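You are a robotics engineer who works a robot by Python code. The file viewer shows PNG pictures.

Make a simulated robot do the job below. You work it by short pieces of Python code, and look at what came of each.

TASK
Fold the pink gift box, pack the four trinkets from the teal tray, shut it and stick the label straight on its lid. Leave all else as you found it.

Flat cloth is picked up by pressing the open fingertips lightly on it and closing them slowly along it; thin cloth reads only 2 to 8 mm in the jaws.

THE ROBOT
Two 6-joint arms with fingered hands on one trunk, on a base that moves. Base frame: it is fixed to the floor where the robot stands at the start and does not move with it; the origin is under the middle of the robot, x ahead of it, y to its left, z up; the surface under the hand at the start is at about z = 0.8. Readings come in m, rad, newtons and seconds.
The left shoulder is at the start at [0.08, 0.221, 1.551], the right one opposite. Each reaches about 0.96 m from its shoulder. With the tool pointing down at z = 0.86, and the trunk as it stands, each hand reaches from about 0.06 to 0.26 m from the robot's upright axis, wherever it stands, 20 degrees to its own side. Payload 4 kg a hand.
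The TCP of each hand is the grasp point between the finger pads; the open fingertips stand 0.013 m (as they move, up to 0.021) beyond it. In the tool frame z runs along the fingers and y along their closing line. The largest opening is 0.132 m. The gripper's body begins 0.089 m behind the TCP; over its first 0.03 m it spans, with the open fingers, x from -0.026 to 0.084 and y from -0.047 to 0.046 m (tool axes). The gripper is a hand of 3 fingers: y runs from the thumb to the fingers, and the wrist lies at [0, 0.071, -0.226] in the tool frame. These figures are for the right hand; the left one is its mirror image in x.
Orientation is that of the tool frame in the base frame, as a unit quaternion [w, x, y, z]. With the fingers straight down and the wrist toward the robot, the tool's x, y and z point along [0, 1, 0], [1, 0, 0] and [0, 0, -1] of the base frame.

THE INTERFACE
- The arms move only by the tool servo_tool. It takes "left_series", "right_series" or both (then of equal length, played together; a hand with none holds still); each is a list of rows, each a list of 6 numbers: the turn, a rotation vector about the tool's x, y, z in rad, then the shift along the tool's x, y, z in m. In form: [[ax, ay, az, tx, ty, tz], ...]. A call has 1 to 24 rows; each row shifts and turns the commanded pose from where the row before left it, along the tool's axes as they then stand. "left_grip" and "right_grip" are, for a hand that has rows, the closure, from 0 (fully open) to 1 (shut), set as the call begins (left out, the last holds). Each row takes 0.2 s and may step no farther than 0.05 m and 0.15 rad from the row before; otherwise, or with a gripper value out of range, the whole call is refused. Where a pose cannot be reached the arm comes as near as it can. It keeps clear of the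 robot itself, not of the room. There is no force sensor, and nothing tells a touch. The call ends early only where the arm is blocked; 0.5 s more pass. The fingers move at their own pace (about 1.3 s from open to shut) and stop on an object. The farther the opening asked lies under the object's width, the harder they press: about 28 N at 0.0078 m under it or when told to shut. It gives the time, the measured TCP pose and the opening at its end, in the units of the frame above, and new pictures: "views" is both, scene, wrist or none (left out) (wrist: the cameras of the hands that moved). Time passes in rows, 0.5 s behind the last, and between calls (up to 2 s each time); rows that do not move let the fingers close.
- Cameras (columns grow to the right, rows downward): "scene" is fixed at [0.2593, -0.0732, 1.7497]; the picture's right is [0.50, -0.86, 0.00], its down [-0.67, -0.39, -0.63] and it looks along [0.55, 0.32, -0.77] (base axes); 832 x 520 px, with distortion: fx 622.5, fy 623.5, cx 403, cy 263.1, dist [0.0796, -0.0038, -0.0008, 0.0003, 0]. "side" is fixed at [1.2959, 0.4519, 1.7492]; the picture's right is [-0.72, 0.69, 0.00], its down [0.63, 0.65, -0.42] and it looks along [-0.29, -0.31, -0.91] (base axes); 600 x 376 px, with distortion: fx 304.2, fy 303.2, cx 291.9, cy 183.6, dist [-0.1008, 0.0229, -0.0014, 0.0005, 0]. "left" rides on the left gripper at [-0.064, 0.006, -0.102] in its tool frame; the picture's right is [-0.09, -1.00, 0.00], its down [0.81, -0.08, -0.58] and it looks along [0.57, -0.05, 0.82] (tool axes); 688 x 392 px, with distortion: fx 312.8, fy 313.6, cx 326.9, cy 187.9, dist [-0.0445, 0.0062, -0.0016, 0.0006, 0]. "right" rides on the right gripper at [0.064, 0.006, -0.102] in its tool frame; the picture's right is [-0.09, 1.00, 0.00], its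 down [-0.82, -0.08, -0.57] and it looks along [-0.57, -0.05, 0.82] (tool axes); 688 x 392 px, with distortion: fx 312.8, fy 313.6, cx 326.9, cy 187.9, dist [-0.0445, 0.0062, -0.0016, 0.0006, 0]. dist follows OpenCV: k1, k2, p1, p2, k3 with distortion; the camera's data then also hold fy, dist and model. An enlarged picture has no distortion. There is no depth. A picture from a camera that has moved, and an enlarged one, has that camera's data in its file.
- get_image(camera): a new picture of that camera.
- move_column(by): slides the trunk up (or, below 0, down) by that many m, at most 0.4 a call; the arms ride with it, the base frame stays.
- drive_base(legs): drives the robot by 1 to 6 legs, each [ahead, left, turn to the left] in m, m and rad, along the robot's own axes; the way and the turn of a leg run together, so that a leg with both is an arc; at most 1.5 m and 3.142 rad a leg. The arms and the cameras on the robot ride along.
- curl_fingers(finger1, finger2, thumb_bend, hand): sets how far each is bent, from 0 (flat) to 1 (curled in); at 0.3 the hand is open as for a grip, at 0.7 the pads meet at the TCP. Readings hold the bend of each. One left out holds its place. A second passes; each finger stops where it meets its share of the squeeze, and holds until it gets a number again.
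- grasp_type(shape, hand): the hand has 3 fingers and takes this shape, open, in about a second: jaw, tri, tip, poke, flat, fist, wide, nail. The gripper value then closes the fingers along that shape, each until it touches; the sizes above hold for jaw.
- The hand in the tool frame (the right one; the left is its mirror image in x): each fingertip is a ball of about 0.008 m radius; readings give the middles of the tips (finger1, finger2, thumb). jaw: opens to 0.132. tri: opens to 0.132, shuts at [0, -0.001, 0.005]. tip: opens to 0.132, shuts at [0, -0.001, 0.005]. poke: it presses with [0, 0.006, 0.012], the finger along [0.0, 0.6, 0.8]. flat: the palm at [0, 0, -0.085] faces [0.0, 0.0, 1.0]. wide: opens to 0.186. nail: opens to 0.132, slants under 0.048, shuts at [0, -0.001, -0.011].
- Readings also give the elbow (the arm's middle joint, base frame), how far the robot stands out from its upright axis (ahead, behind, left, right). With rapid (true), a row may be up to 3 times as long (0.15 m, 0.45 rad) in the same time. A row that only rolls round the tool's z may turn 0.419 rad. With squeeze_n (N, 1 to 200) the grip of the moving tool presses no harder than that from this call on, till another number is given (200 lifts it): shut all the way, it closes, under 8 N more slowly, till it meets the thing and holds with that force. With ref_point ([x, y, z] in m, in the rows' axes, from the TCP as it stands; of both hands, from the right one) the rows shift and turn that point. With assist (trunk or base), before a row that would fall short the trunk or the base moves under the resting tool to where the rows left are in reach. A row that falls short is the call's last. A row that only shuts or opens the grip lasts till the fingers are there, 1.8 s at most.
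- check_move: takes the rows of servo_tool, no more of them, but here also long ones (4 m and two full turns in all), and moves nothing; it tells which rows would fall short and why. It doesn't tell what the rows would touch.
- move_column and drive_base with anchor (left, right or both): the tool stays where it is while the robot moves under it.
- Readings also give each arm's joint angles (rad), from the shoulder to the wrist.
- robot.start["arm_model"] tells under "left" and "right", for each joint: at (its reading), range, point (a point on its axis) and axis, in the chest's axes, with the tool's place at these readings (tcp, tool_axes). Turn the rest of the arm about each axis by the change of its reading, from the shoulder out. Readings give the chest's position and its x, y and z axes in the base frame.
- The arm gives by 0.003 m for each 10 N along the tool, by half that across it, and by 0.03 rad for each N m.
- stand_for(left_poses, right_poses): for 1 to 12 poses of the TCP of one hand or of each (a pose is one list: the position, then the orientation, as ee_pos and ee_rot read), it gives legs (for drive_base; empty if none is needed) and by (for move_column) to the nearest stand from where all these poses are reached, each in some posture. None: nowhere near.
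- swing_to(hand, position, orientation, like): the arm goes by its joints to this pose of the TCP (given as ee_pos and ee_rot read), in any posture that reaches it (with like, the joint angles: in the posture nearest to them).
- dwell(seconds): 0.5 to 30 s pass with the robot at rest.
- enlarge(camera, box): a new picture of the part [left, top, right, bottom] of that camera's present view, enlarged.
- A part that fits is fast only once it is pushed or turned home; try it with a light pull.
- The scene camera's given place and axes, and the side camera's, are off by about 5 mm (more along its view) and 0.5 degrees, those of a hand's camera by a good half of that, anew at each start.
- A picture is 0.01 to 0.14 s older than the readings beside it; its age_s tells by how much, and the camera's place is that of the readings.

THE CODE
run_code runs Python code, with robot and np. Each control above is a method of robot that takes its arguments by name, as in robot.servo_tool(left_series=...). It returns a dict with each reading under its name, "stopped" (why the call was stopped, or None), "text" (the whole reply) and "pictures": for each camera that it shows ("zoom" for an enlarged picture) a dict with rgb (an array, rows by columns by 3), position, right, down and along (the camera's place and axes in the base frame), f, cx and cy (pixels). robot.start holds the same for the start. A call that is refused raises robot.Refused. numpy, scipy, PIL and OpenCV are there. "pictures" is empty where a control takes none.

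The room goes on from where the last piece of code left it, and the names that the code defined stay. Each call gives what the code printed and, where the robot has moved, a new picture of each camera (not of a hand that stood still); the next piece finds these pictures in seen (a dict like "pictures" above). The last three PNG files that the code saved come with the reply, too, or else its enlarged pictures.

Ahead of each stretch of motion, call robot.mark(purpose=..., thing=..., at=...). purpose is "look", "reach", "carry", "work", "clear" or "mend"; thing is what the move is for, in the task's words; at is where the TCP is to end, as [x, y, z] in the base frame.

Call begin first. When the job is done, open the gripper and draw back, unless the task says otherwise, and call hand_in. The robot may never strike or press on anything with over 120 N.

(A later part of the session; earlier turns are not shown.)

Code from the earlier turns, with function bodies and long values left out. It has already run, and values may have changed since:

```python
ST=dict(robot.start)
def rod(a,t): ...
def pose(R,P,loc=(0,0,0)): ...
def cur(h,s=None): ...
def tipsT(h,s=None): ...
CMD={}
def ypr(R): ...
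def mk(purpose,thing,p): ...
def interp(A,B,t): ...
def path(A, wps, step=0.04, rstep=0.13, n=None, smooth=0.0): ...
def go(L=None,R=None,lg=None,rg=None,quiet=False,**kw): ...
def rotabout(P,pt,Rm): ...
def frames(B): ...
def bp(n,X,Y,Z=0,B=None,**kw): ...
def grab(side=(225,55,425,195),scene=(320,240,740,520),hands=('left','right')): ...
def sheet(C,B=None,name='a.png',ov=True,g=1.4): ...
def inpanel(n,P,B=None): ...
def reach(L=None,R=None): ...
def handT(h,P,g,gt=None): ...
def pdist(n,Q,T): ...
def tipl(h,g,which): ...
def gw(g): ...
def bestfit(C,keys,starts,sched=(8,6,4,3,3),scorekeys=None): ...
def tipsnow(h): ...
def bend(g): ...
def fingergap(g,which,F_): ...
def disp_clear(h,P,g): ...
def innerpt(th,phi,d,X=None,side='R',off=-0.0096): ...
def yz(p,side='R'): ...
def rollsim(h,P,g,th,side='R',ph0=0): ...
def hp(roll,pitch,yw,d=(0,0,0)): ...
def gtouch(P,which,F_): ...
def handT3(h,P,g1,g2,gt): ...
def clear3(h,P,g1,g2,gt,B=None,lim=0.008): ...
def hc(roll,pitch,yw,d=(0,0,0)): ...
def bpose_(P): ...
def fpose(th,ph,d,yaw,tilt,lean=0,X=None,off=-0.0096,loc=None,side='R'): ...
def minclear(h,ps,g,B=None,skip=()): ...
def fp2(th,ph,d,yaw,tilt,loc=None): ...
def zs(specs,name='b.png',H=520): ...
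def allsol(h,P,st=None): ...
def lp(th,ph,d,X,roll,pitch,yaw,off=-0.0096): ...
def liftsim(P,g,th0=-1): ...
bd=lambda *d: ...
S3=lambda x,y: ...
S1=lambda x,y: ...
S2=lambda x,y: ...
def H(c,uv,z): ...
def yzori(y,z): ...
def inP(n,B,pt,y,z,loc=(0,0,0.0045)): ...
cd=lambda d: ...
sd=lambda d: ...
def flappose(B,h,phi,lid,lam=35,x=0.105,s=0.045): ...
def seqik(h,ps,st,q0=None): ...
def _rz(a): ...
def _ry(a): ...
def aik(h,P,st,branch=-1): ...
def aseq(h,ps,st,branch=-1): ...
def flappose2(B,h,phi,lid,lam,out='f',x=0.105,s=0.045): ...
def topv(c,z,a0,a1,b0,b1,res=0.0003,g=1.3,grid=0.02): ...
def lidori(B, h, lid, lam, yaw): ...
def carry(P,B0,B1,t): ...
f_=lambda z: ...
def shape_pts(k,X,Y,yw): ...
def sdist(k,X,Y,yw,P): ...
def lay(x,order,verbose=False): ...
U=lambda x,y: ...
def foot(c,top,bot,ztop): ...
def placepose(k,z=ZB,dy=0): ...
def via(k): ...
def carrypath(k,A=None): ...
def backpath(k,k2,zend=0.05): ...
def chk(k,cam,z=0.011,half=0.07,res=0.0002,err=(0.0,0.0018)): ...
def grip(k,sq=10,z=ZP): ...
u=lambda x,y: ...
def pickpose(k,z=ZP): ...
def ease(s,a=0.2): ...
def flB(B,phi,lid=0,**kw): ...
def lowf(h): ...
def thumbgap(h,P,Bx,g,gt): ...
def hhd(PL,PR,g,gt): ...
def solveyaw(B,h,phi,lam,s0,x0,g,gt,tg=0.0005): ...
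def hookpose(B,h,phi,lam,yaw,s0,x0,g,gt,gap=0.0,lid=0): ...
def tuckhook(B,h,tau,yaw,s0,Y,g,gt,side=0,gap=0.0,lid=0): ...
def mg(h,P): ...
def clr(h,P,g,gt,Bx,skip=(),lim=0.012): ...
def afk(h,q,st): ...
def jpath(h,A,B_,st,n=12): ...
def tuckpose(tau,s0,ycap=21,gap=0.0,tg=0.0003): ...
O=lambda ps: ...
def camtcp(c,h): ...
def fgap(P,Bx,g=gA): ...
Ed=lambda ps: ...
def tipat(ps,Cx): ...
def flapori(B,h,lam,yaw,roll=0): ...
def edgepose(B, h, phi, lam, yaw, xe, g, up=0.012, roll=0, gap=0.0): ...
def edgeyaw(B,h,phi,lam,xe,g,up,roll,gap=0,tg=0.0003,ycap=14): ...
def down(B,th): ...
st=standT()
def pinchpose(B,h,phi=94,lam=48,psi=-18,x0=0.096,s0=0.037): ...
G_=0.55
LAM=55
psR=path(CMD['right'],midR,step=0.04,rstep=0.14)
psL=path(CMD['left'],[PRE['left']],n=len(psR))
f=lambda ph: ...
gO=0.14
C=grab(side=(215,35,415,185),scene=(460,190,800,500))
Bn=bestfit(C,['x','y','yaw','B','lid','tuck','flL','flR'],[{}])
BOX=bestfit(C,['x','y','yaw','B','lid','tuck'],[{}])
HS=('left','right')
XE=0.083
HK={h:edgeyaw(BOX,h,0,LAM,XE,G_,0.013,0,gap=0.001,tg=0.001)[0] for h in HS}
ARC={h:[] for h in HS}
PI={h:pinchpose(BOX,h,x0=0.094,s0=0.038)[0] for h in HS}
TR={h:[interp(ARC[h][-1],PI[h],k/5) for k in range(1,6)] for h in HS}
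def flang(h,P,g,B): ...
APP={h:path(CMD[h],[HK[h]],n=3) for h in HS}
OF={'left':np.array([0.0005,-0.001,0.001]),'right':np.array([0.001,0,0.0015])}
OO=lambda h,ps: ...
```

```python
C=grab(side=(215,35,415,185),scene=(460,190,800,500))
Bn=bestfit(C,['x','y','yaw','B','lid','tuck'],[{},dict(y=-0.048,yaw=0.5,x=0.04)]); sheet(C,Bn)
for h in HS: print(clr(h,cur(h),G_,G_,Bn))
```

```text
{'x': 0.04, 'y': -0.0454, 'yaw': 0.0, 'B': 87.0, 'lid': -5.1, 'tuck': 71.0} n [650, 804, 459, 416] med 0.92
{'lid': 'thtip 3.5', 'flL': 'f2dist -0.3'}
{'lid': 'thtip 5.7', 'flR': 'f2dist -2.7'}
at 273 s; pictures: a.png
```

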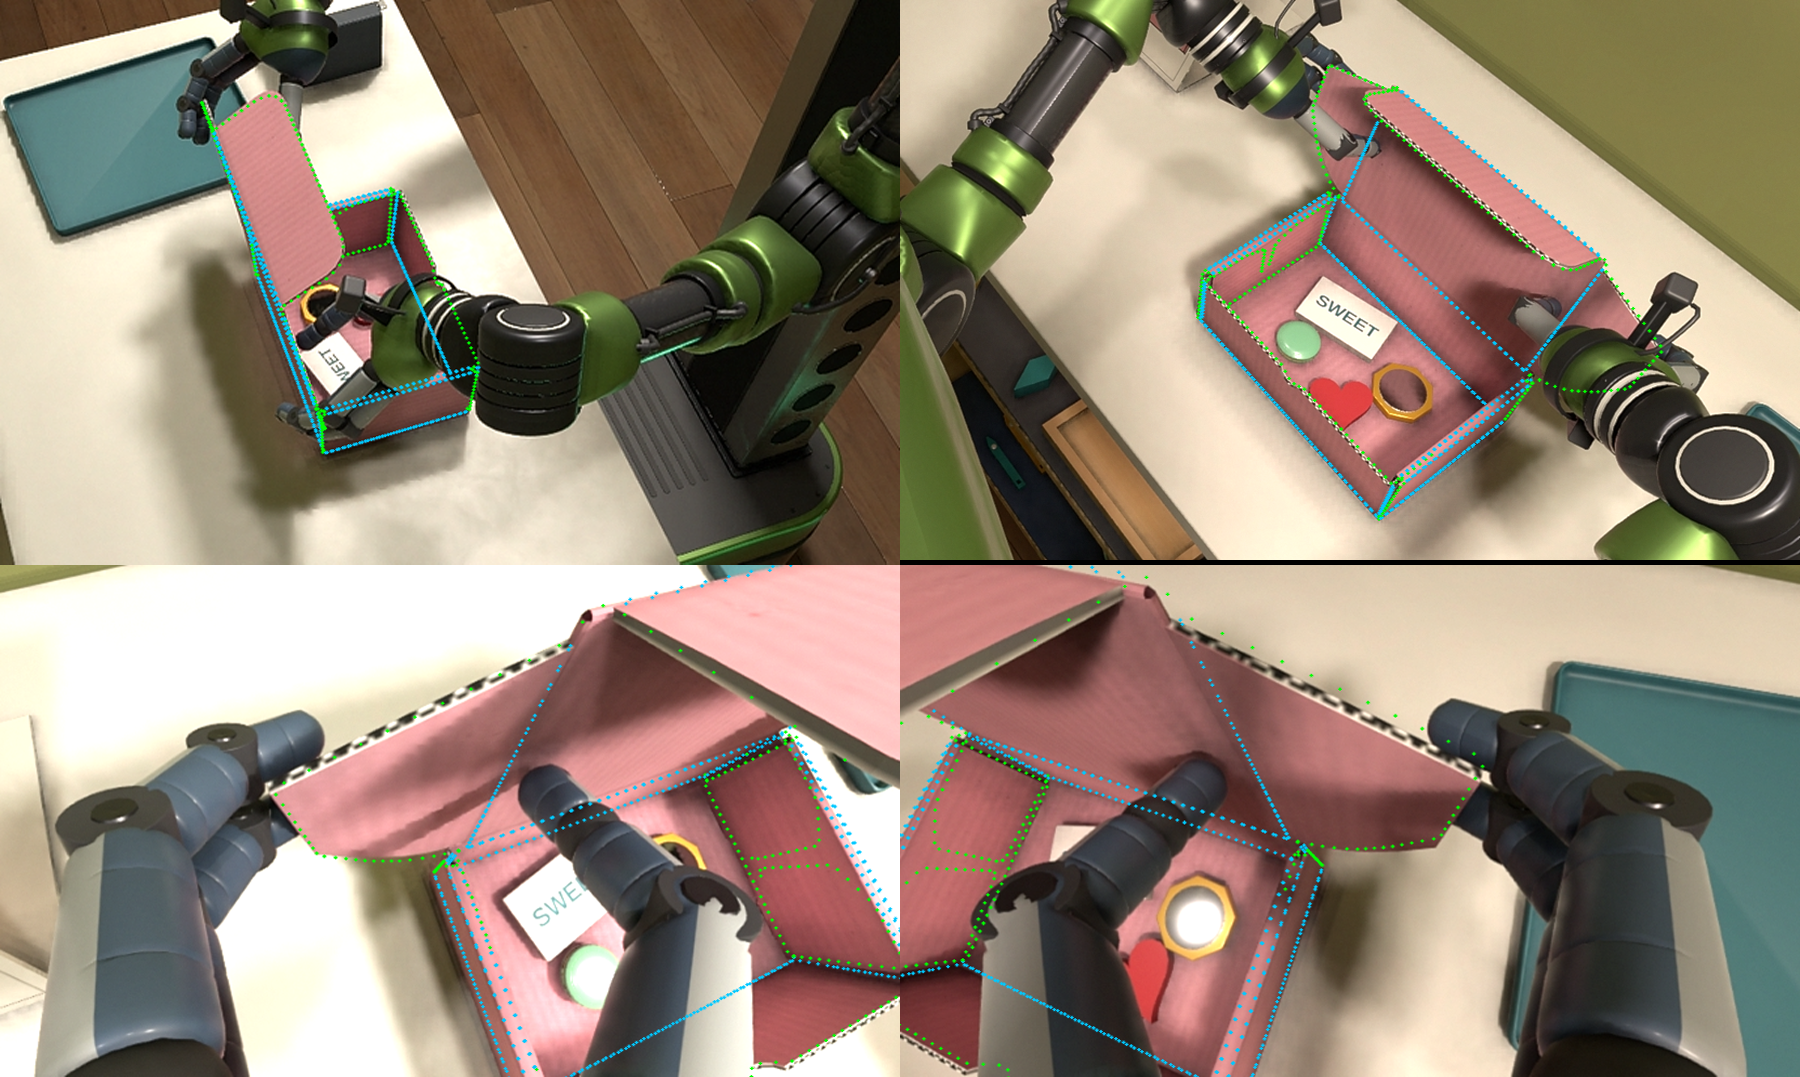

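```python
mk('work','pink gift box: dust flaps of the lid',PI['right'][0])
OF={'left':np.array([0.0005,-0.0015,0.001]),'right':np.array([0.001,0.0005,0.001])}
go(OO('left',ARC['left']),OO('right',ARC['right']))
for h in HS: print(ST[h+'_fingertips'])
C=grab(side=(215,35,415,185),scene=(460,190,800,500)); BOX=dict(Bn)
Bn=bestfit(C,['x','y','yaw','B','lid','tuck','flL','flR'],[dict(flL=55,flR=55),dict(flL=48,flR=48,lid=0),dict(flL=60,flR=60)]); sheet(C,Bn)
```

```text
NOTE ["left joints allow a turn about the tool's z of: [1.571, -0.873]", "right joints allow a turn about the tool's z of: [0.524, -1.571]"]
left [0.1071 0.0729 0.1663] yaw,tilt,lean [106.7   2.9 -49.7] gap 0.06  err(mm) [1.5 1.7 0.5] rot [ 0.  -0.1 -0.2]
   tips [[0.106, 0.1123, 0.1731], [0.0914, 0.1085, 0.1556], [0.1229, 0.0372, 0.1623]] q [-0.056 -0.065  2.07   0.431 -1.061  1.585]
right [ 0.1056 -0.1614  0.1649] yaw,tilt,lean [-107.6    2.8   49.8] gap 0.0599  err(mm) [ 1.4  0.6 -0.9] rot [ 0.  -0.2  0.2]
   tips [[0.1043, -0.2001, 0.1716], [0.0891, -0.1961, 0.1537], [0.1214, -0.1259, 0.1612]] q [-0.48   0.038  1.953 -0.014 -0.96   2.058]
t 275.4 stand [-0.496 -0.124  0.582  0.164] stopped None
[[-0.0118, 0.0378, 0.0054], [0.0113, 0.0384, 0.0052], [-0.0001, -0.0391, 0.0044]]
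[[0.0119, 0.037, 0.0055], [-0.0119, 0.0379, 0.0051], [0.0, -0.0389, 0.0038]]
{'x': 0.0411, 'y': -0.0449, 'yaw': -0.1, 'B': 84.5, 'lid': -1.5, 'tuck': 69.4, 'flL': 54.4, 'flR': 56.5} n [722, 529, 361, 286] med 0.95
at 275 s; pictures: scene, right, left, side, a.png
```

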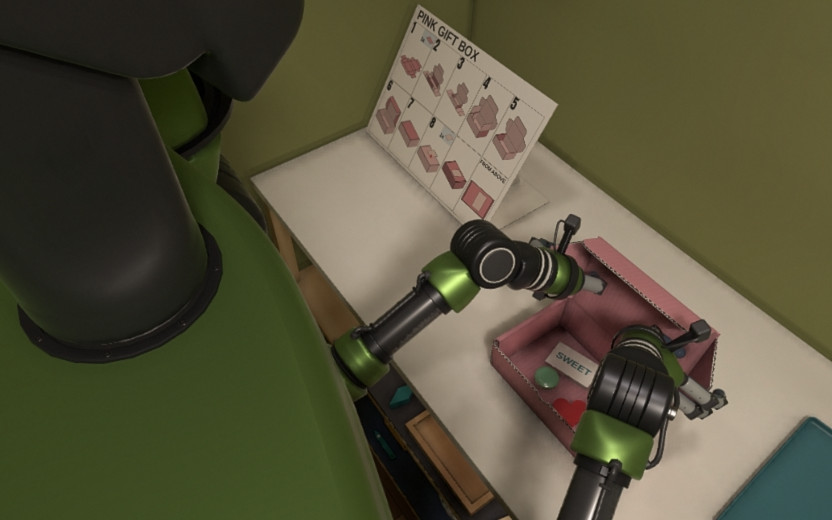

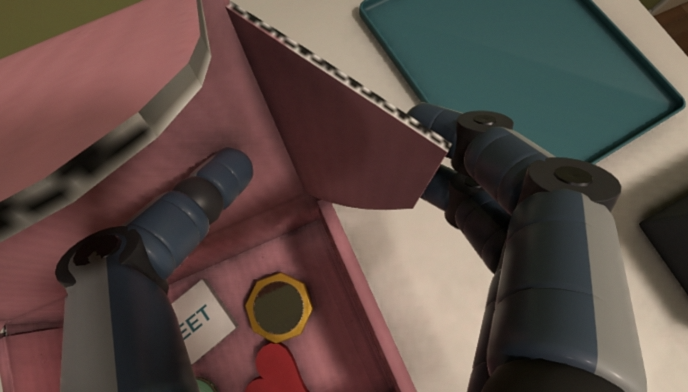

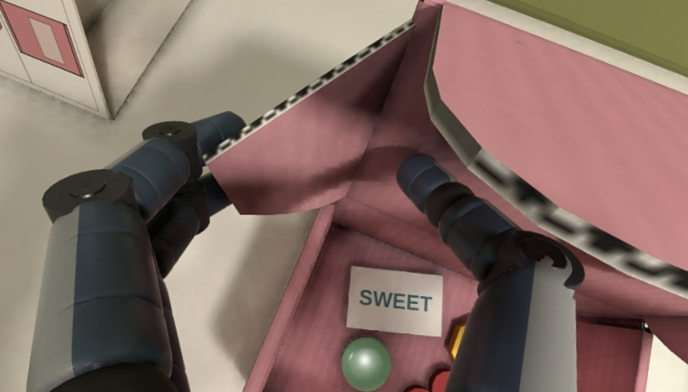

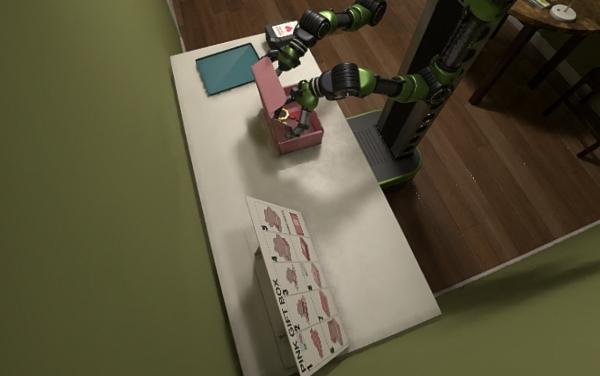

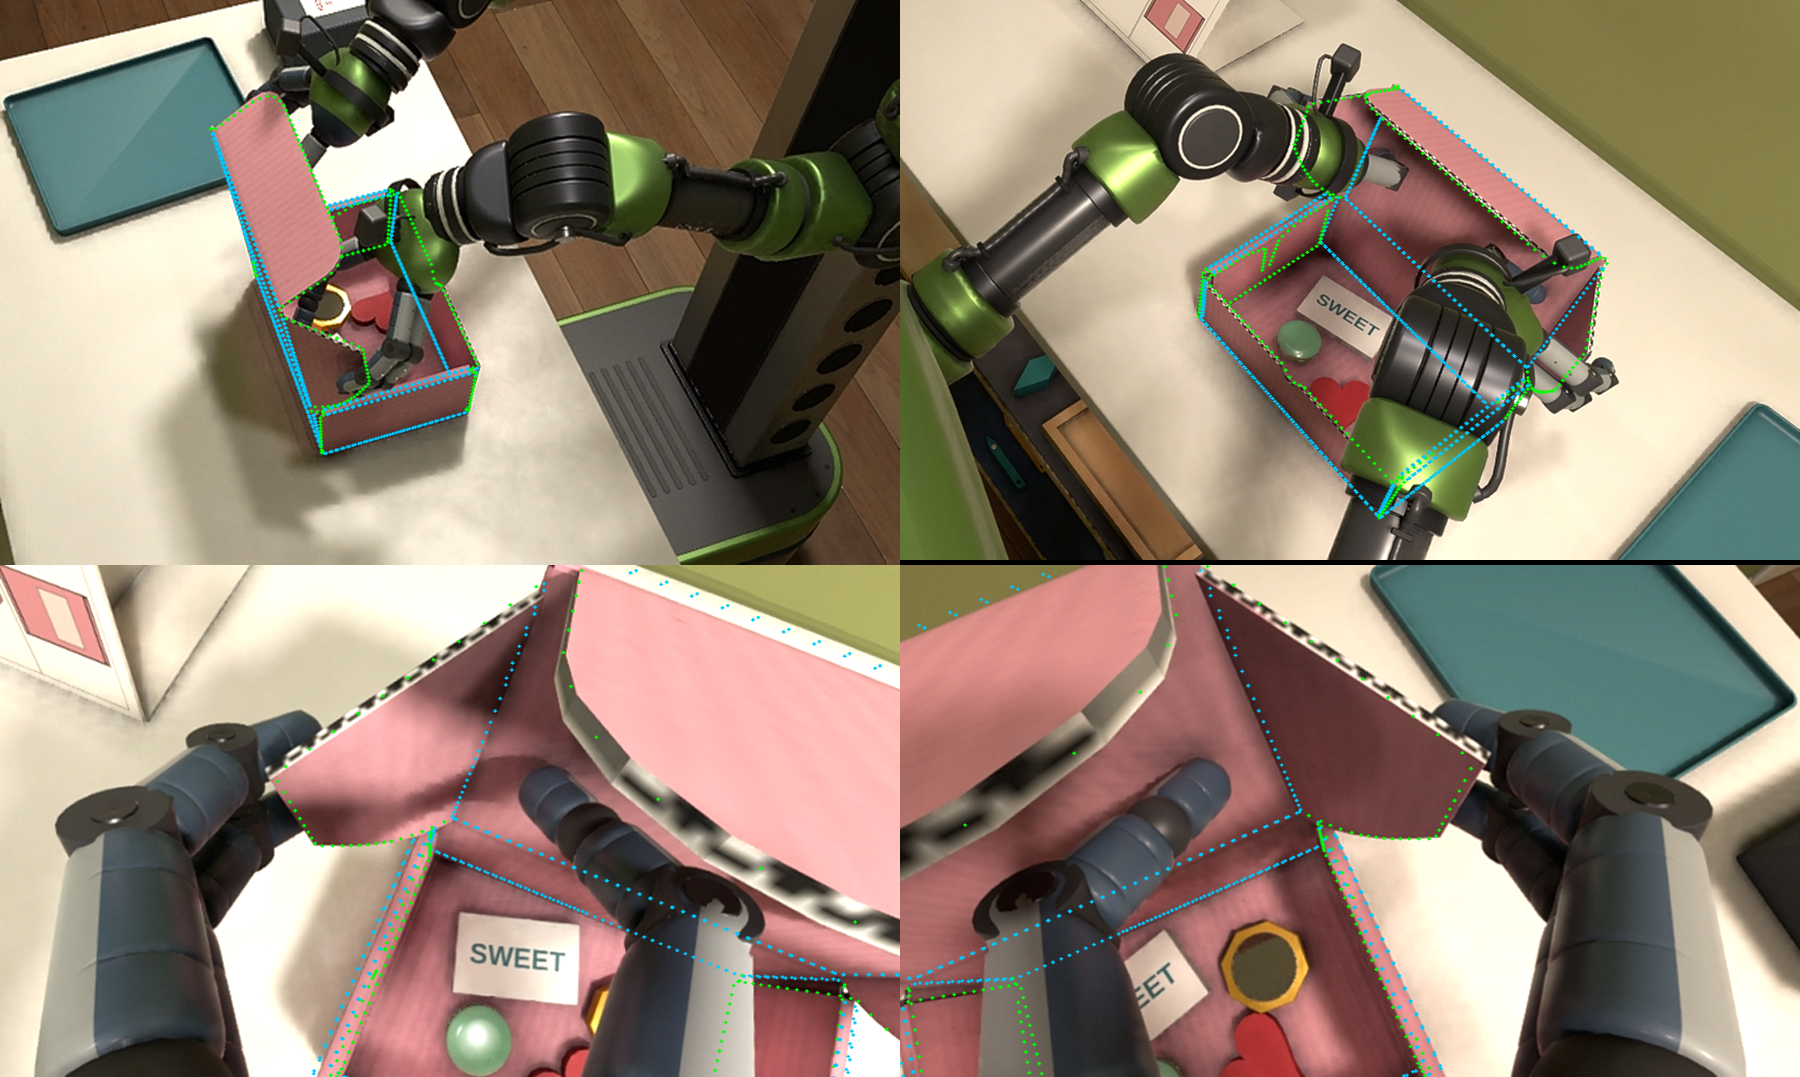

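```python
BOX=dict(Bn,x=0.0402,B=84.8,lid=-1.0)
PI={h:pinchpose(BOX,h,x0=0.094,s0=0.038)[0] for h in HS}
OF={'left':np.array([-0.0003,-0.0012,0.0005]),'right':np.array([0.0003,0.0007,0.0005])}
TR={h:[interp(CMD[h],OO(h,[PI[h]])[0],k/5) for k in range(1,6)] for h in HS}
go(TR['left'],TR['right'])
C=grab(side=(215,35,415,185),scene=(460,190,800,500))
Bn=bestfit(C,['x','y','yaw','B','lid','tuck','flL','flR'],[dict(flL=58,flR=58),dict(flL=52,flR=52,lid=3)]); sheet(C,Bn)
```

```text
NOTE ["left joints allow a turn about the tool's z of: [0.873, -1.571]", "right joints allow a turn about the tool's z of: [1.222, -1.396]"]
left [0.0935 0.0627 0.1746] yaw,tilt,lean [ 93.5 -17.4 -41.9] gap 0.059  err(mm) [ 0.7  2.2 -1.1] rot [ 0.  -0.1  0. ]
   tips [[0.1111, 0.0983, 0.1702], [0.0935, 0.0965, 0.1545], [0.091, 0.0238, 0.1802]] q [ 0.236  0.056  1.955  1.103 -1.555  1.243]
right [ 0.0934 -0.1511  0.1756] yaw,tilt,lean [-93.8 -17.7  41.9] gap 0.0594  err(mm) [ 0.2 -0.2 -0.1] rot [ 0.2 -0.1  0.1]
   tips [[0.111, -0.1859, 0.1713], [0.0937, -0.1848, 0.1551], [0.0904, -0.1126, 0.1817]] q [-0.173  0.035  1.977  0.888 -1.236  1.454]
t 277.2 stand [-0.496 -0.124  0.582  0.279] stopped None
{'x': 0.041, 'y': -0.0439, 'yaw': 0.2, 'B': 90.8, 'lid': -0.5, 'tuck': 63.7, 'flL': 43.1, 'flR': 47.7} n [502, 592, 391, 368] med 1.36
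at 277 s; pictures: scene, right, left, side, a.png
```

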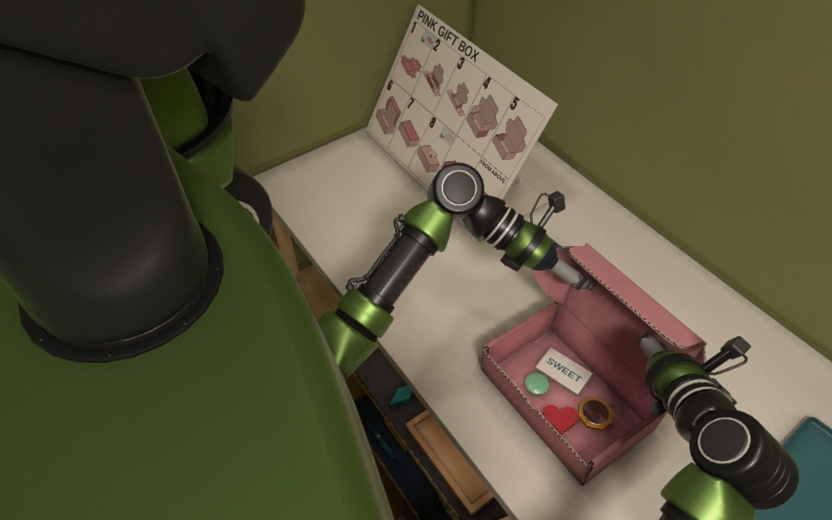

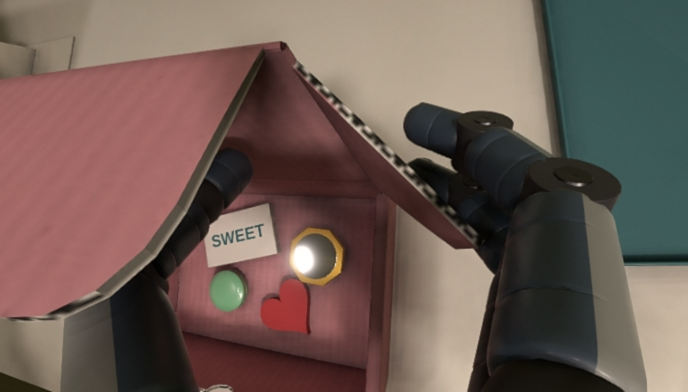

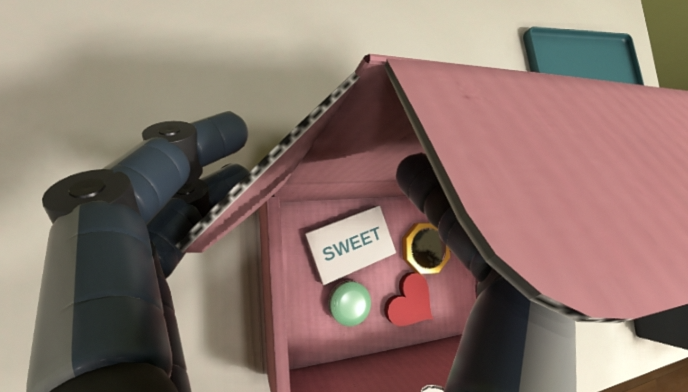

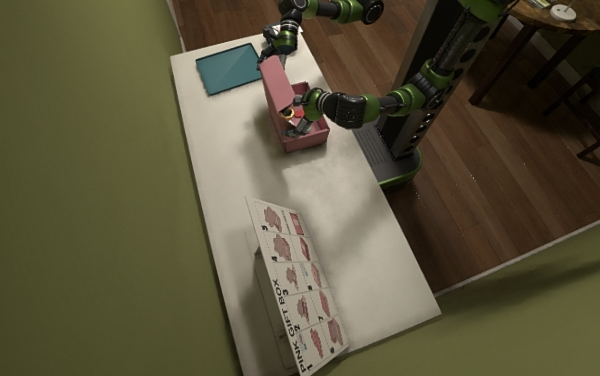

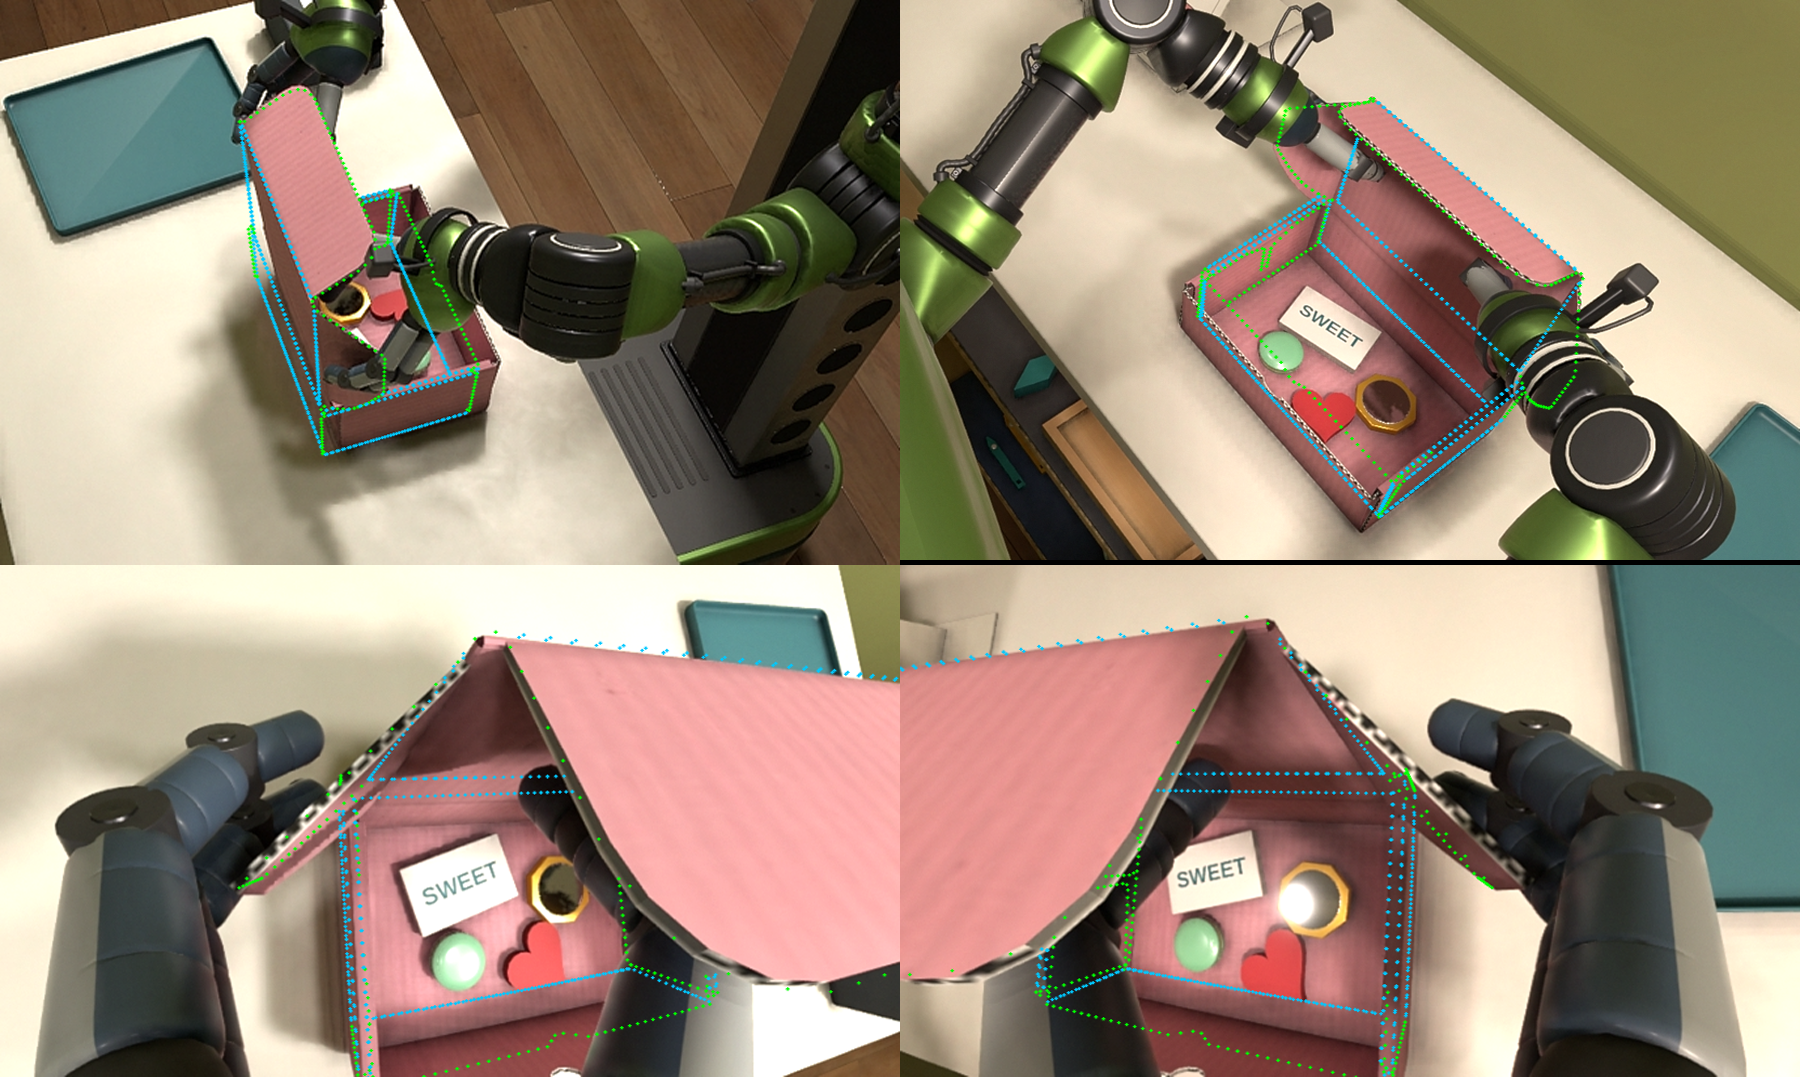

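```python
Bn=bestfit(C,['x','y','yaw','B','lid','tuck','flL','flR'],[dict(x=0.019,flL=42,flR=42,lid=1),dict(x=0.02,flL=45,flR=45,lid=3,B=84)]); sheet(C,Bn)
for h in HS:
    n='flR' if h=='right' else 'flL'; P=cur(h)
    print(clear3(h,P,G_,G_,G_,Bn,lim=0.02),np.round(inpanel(n,tipsT(h)[1],Bn),4),thumbgap(h,P,Bn,G_,G_))
```

```text
{'x': 0.0199, 'y': -0.0439, 'yaw': -0.3, 'B': 82.4, 'lid': 3.7, 'tuck': 68.0, 'flL': 45.0, 'flR': 43.6} n [725, 794, 398, 378] med 0.92
{'f1:flL': 'f1mid 10.6', 'f2:flL': 'f2mid -0.1', 'th:lid': 'thtip 14.5', 'th:tuck': 'thprox 12.5'} [ 0.2308  0.1445 -0.0108] (np.float64(0.014530823437575831), array([0.2564, 0.0686, 0.0225]))
{'f1:flR': 'f1mid 10.1', 'f2:flR': 'f2mid -0.9', 'th:lid': 'thtip 14.1', 'th:tuck': 'thprox 11.3'} [ 0.2315 -0.1435 -0.0108] (np.float64(0.014092079696460084), array([ 0.2576, -0.0685,  0.0221]))
at 277 s; pictures: a.png
```

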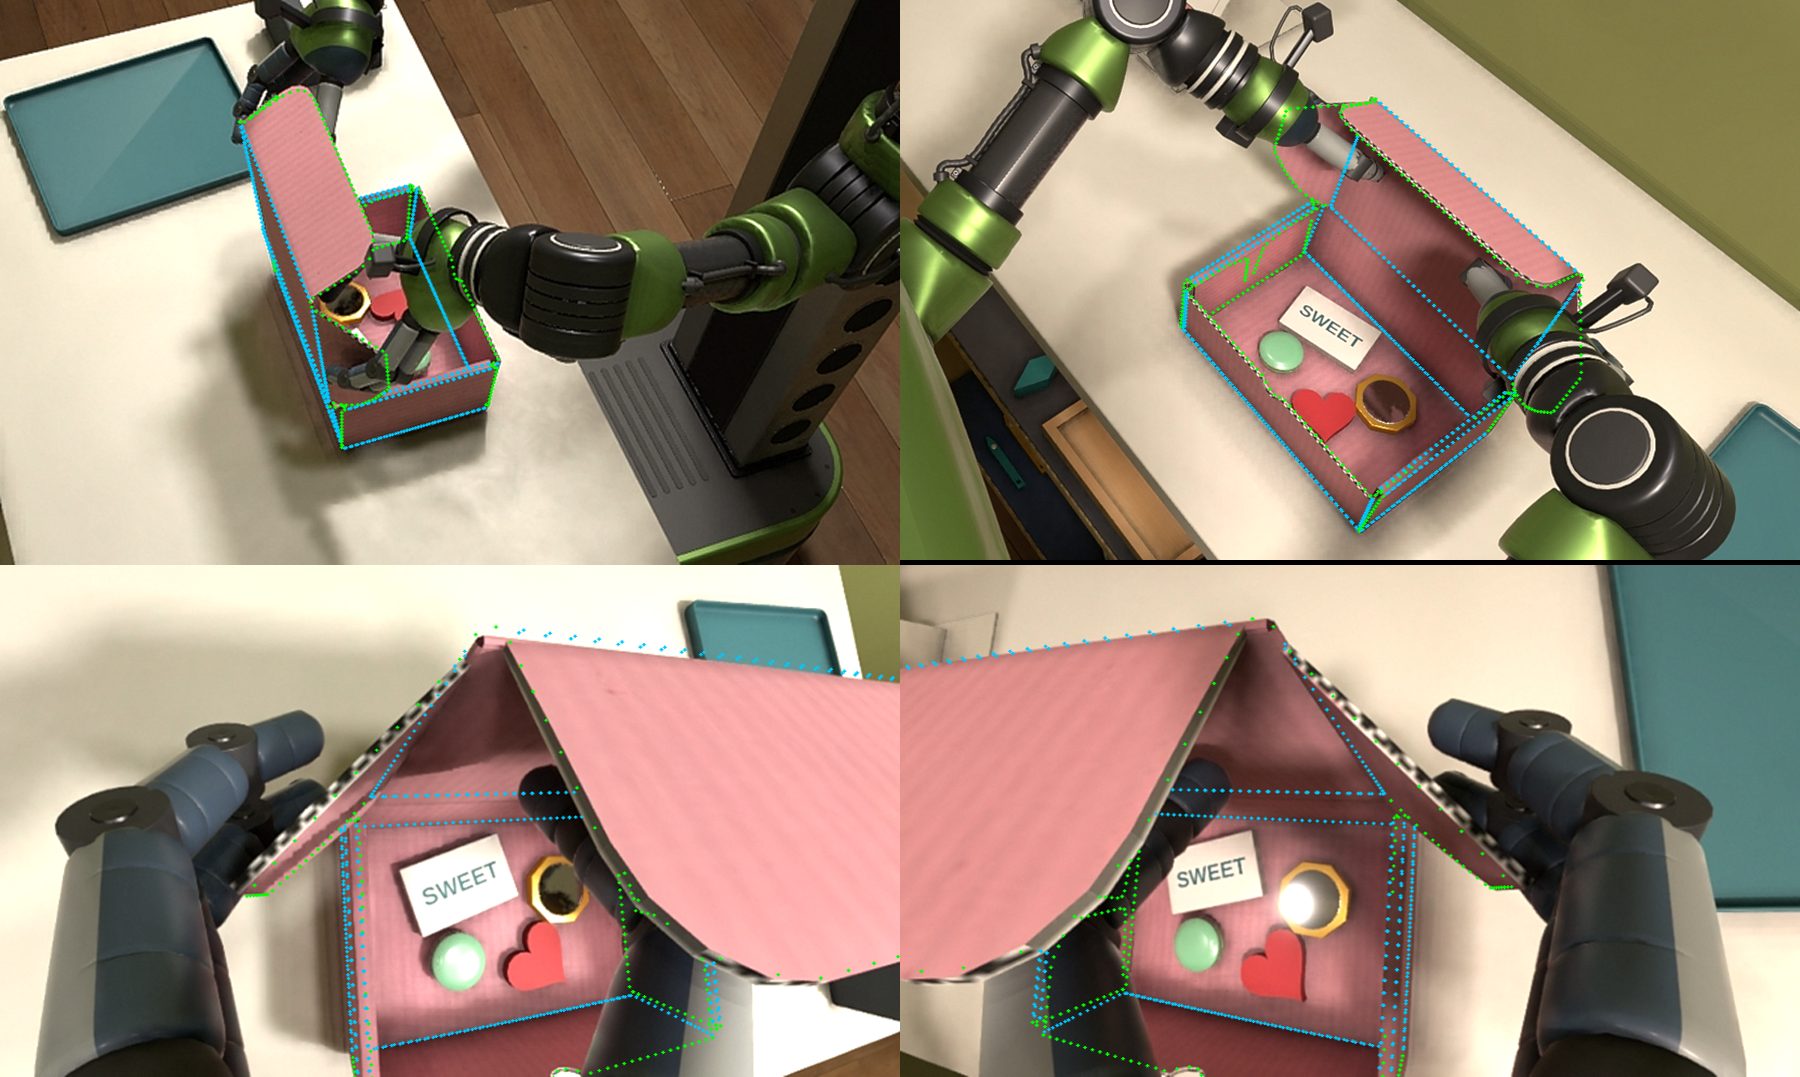

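```python
BOX=dict(Bn); M={}
def hingeline(h,B):
    sg=-1 if h=='right' else 1; t,Rl=frames(B)['lid']; return bp('lid',0.25,sg*0.1075,-0.0008,B),Rl[:,0]*sg
for h in HS:
    n='flR' if h=='right' else 'flL'; sg=-1 if h=='right' else 1
    hp,ax=hingeline(h,BOX); ph0=BOX[n]; P0=cur(h); seq=[]; tipv=tipl(h,G_,'f2')
    for dphi,ex in((5,2.5),(11,3),(17,2.5)):
        Rm=rod(ax,np.radians(dphi+44.3-ph0)); P=rotabout(P0,hp,Rm); E=bp(n,0.24,sg*0.174,-0.001,dict(BOX,**{n:44.3+dphi}))
        seq.append(rotabout(P,E,rod(ax,np.radians(ex))))
    Rb=seq[-1][1]; x2=inpanel(n,P0[0]+P0[1]@tipv,BOX)[0]
    Rp=pinchpose(BOX,h,phi=97)[0][1]
    def at(R,phi,s): return pose(R,bp(n,x2,sg*(0.1075+s),-0.0102,dict(BOX,**{n:phi})),tipv)
    for phi,s,dy in((68,0.0375,3.0),(74,0.037,5),(80,0.036,3)): seq.append(at(rod(ax,np.radians(dy))@Rb,phi,s))
    Rc=seq[-1][1]
    for k,(phi,s) in enumerate(((84,0.035),(86,0.034),(87,0.0335),(87,0.033))): seq.append(at(interp((P0[0],Rc),(P0[0],Rp),(k+1)/4)[1],phi,s))
    M[h]=seq
for PL_,PR_ in zip(M['left'],M['right']):
    ph=flang('right',PR_,G_,BOX); Bx=dict(BOX,flR=ph+0.5,flL=ph)
    print(ph,flang('left',PL_,G_,BOX),np.round(ypr(PR_[1])),'thumb %.1f'%(thumbgap('right',PR_,BOX,G_,G_)[0]*1000),'hh %.0f'%(hhd(PL_,PR_,G_,G_)*1000),clear3('right',PR_,G_,G_,G_,Bx,lim=0.012),np.round(aik('right',PR_,st)[0][3:],2))
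print(reach(M['left'],M['right']))
```

```text
50.0 49.0 [-101.  -17.   42.] thumb 6.5 hh 100 {'f1:flR': 'f1mid 11.5', 'f2:flR': 'f2mid 0.5', 'th:lid': 'thtip 6.5', 'th:tuck': 'thprox 8.0'} [ 0.75 -1.11  1.59]
56.0 55.0 [-108.  -16.   42.] thumb 1.5 hh 89 {'f1:flR': 'f1mid 11.5', 'f2:flR': 'f2mid 0.5', 'th:lid': 'thtip 1.5', 'th:tuck': 'thprox 5.7', 'other:tuck': 'palm 9.4'} [ 0.59 -1.01  1.73]
62.0 61.0 [-113.  -16.   42.] thumb -2.1 hh 79 {'f1:flR': 'f1mid 11.5', 'f2:flR': 'f2mid 0.5', 'th:lid': 'thtip -2.1', 'th:tuck': 'thprox 4.3', 'other:tuck': 'palm 5.4'} [ 0.44 -0.95  1.87]
68.5 68.0 [-116.  -16.   42.] thumb -2.0 hh 66 {'f1:flR': 'f1mid 11.3', 'f2:flR': 'f2mid 0.4', 'th:lid': 'thtip -2.0', 'th:tuck': 'thprox 4.4', 'other:tuck': 'palm 6.1'} [ 0.34 -0.92  1.97]
73.0 73.0 [-117.  -15.   42.] thumb -2.6 hh 58 {'f1:flR': 'f1mid 11.5', 'f2:flR': 'f2tip 0.3', 'th:lid': 'thtip -2.6', 'th:tuck': 'thprox 4.2', 'other:tuck': 'palm 6.0'} [ 0.27 -0.91  2.03]
79.0 79.0 [-116.  -16.   42.] thumb 0.6 hh 52 {'f1:flR': 'f1tip 10.4', 'f2:flR': 'f2tip 0.3', 'th:lid': 'thtip 0.6', 'th:tuck': 'thprox 5.6', 'other:tuck': 'palm 8.7'} [ 0.32 -0.92  1.99]
83.0 83.0 [-111.  -16.   43.] thumb 6.9 hh 49 {'f1:flR': 'f1tip 8.2', 'f2:flR': 'f2tip 0.3', 'th:lid': 'thtip 6.9', 'th:tuck': 'thprox 9.5'} [ 0.45 -0.94  1.86]
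84.5 84.5 [-106.  -17.   43.] thumb 12.8 hh 51 {'f1:flR': 'f1tip 6.2', 'f2:flR': 'f2tip 0.0'} [ 0.57 -0.99  1.73]
85.5 85.5 [-102.  -17.   44.] thumb 19.0 hh 55 {'f1:flR': 'f1tip 4.5', 'f2:flR': 'f2tip 0.0'} [ 0.69 -1.04  1.62]
85.5 85.5 [-97. -17.  44.] thumb 25.0 hh 61 {'f1:lid': 'f1tip 11.9', 'f1:flR': 'f1tip 3.1', 'f2:flR': 'f2tip 0.0'} [ 0.79 -1.11  1.51]
every row is in reach
at 277 s; pictures: scene, side
```

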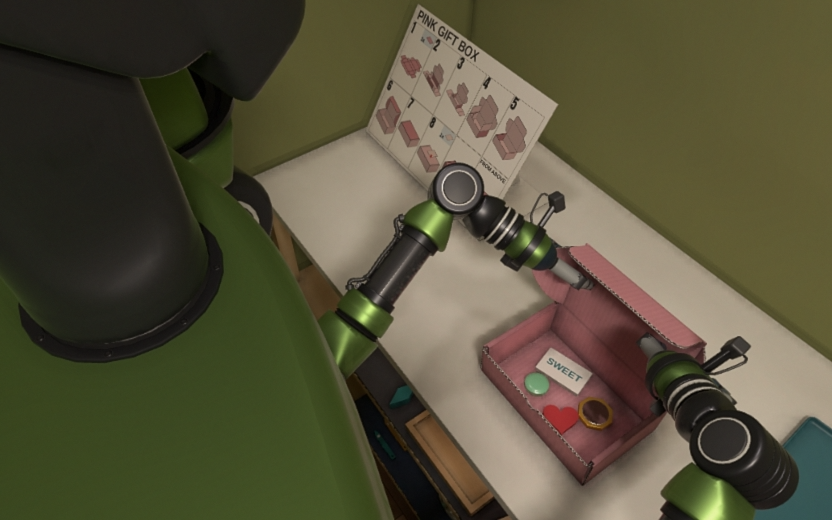

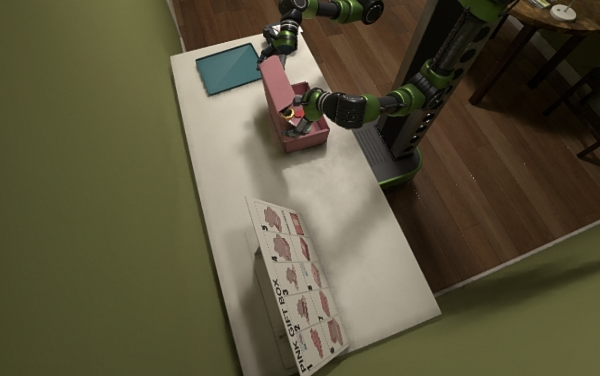

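```python
nrm=frames(BOX)['lid'][1][:,2]; shf=[0,0.001,0.0025,0.003,0.003,0.003,0.003,0.003,0.003,0.003]
ER={h:cur(h)[0]-CMD[h][0] for h in HS}
MM={h:[(p+nrm*s-ER[h],R) for (p,R),s in zip(M[h],shf)] for h in HS}
mk('mend','pink gift box: dust flaps of the lid',MM['right'][-1][0])
go(MM['left'],MM['right'])
C=grab(side=(215,35,415,185),scene=(460,190,800,500))
Bn=bestfit(C,['x','y','yaw','B','lid','tuck','flL','flR'],[dict(flL=86,flR=86),dict(flL=84,flR=84,x=0.012),dict(flL=86,flR=86,x=0.027)]); sheet(C,Bn)
for h in HS:
    n='flR' if h=='right' else 'flL'; P=cur(h)
    print(clear3(h,P,G_,G_,G_,Bn,lim=0.02),np.round(inpanel(n,tipsT(h)[:2],Bn),4),ST[h+'_fingertips'])
```

```text
NOTE ["left joints allow a turn about the tool's z of: [1.047, -1.396]", "right joints allow a turn about the tool's z of: [0.873, -1.571]"]
left [0.078  0.0401 0.1769] yaw,tilt,lean [ 96.2 -17.2 -44. ] gap 0.0591  err(mm) [0.5 2.4 0.2] rot [0.1 0.1 0. ]
   tips [[0.094, 0.0765, 0.1733], [0.0771, 0.0748, 0.157], [0.0771, 0.0011, 0.1823]] q [ 0.169 -0.031  2.044  1.054 -1.447  1.258]
right [ 0.0777 -0.1297  0.1767] yaw,tilt,lean [-96.8 -17.6  44. ] gap 0.0589  err(mm) [ 0.4 -1.6  0.1] rot [0.2 0.  0.1]
   tips [[0.0936, -0.1654, 0.1732], [0.0769, -0.1635, 0.1564], [0.0767, -0.091, 0.1825]] q [-0.267 -0.021  2.03   0.791 -1.115  1.515]
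t 280.0 stand [-0.496 -0.124  0.582  0.164] stopped None
{'x': 0.0182, 'y': -0.0469, 'yaw': 0.1, 'B': 78.4, 'lid': 7.1, 'tuck': 66.2, 'flL': 83.6, 'flR': 90.4} n [675, 700, 500, 542] med 1.0
{'f1:lid': 'f1tip 19.1', 'f1:flL': 'f1tip 4.3', 'f2:flL': 'f2tip 0.7'} [[ 0.2501  0.1324 -0.0139]
 [ 0.2325  0.1477 -0.0105]] [[-0.0118, 0.0378, 0.0054], [0.0118, 0.0379, 0.0053], [-0.0001, -0.0391, 0.0044]]
{'f1:lid': 'f1tip 17.9', 'f1:flR': 'f1tip 3.1', 'f2:flR': 'f2tip 1.2'} [[ 0.2499 -0.1314 -0.012 ]
 [ 0.2319 -0.1467 -0.0101]] [[0.0119, 0.037, 0.0055], [-0.0118, 0.0372, 0.0059], [0.0, -0.0389, 0.0038]]
at 280 s; pictures: scene, right, left, side, a.png
```

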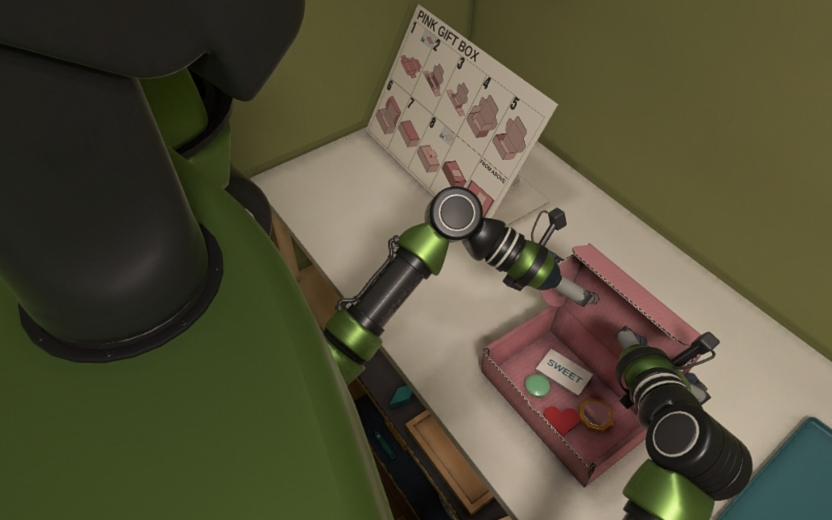

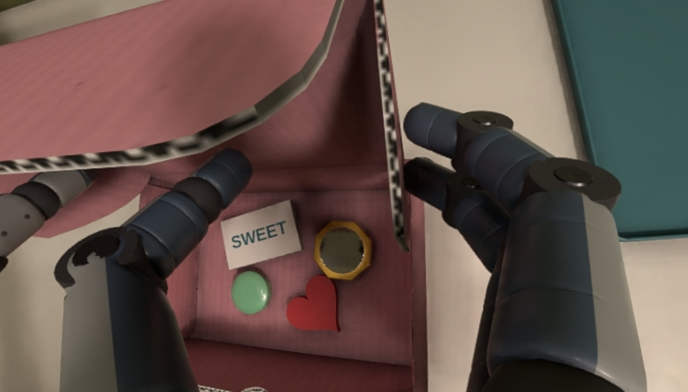

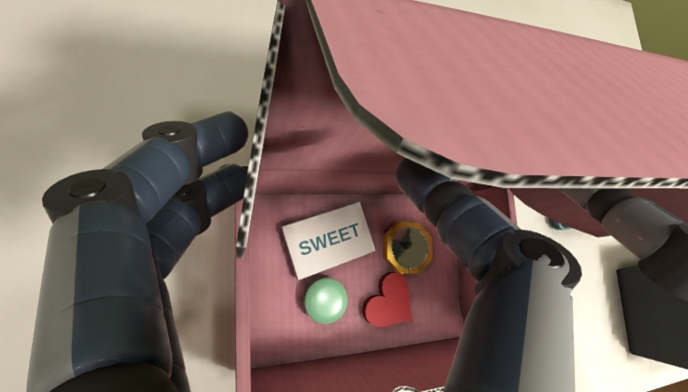

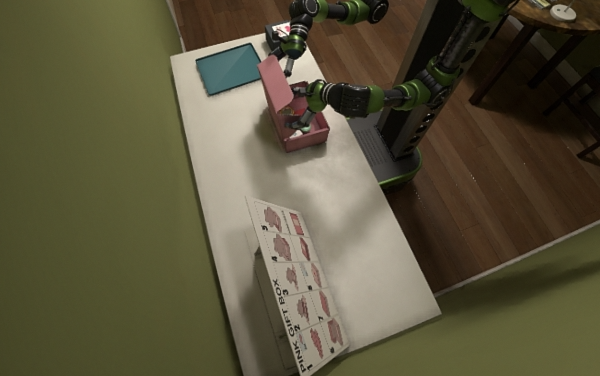

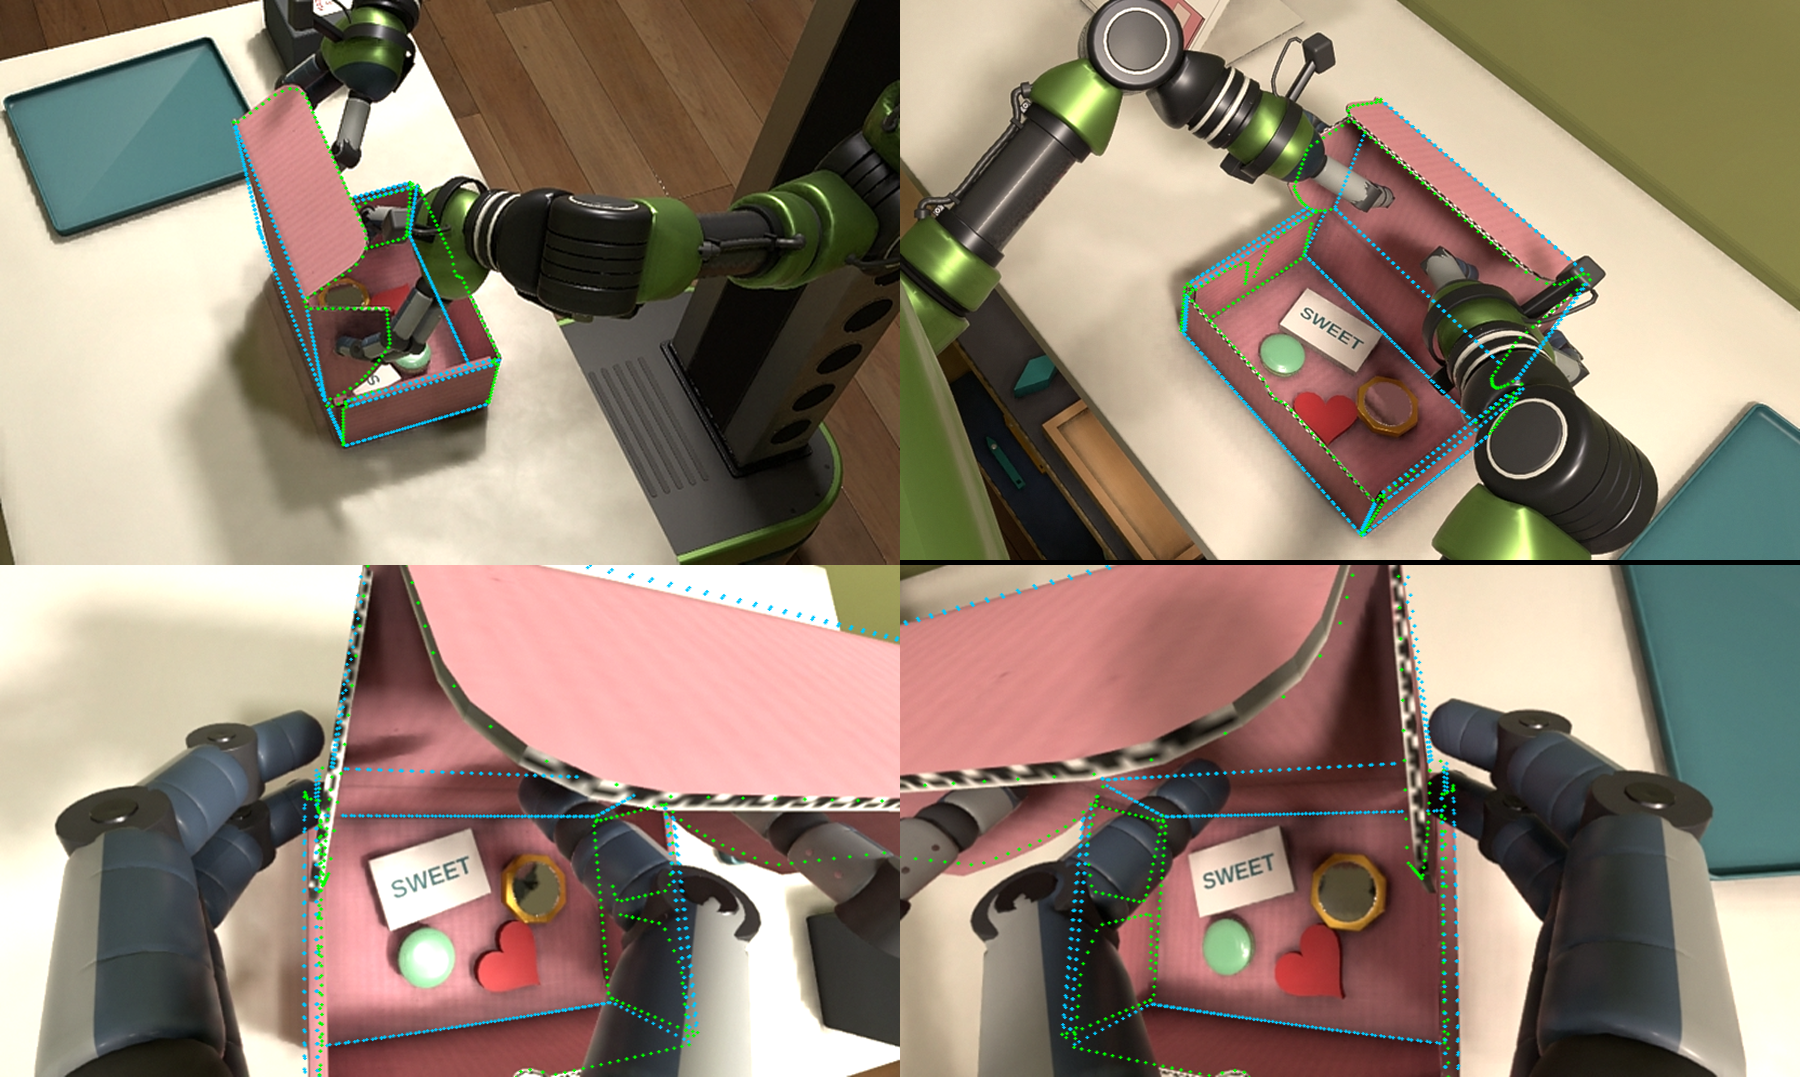

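```python
BOX=dict(Bn)
for l in (0,3):
    Bx=bestfit(C,['x','y','yaw','B','tuck','flL','flR'],[dict(lid=l,B=85-l)]); print(np.round(bp('lid',0.1515,0,0,Bx),4),np.round(bp('lid',0.3015,0,0,Bx),4))
print(np.round(bp('lid',0.1515,0,0,Bn),4),np.round(bp('lid',0.3015,0,0,Bn),4))
zz=zs([('left',(215,120,375,250),1.6),('right',(290,120,450,250),2.0),('side',(262,118,312,156),1.7),('scene',(530,275,610,345),1.8)])
```

```text
{'x': 0.0186, 'y': -0.0472, 'yaw': 0.3, 'B': 83.2, 'tuck': 68.9, 'flL': 82.8, 'flR': 89.8} n [752, 700, 474, 518] med 0.88
[ 0.1031 -0.0467  0.0743] [ 0.1208 -0.0466  0.2233]
{'x': 0.0185, 'y': -0.0471, 'yaw': 0.3, 'B': 81.3, 'tuck': 67.6, 'flL': 83.2, 'flR': 90.0} n [753, 699, 493, 539] med 1.03
[ 0.1056 -0.0467  0.074 ] [ 0.1205 -0.0466  0.2232]
[ 0.1089 -0.0468  0.0733] [ 0.1206 -0.0468  0.2228]
at 280 s; pictures: b.png
```

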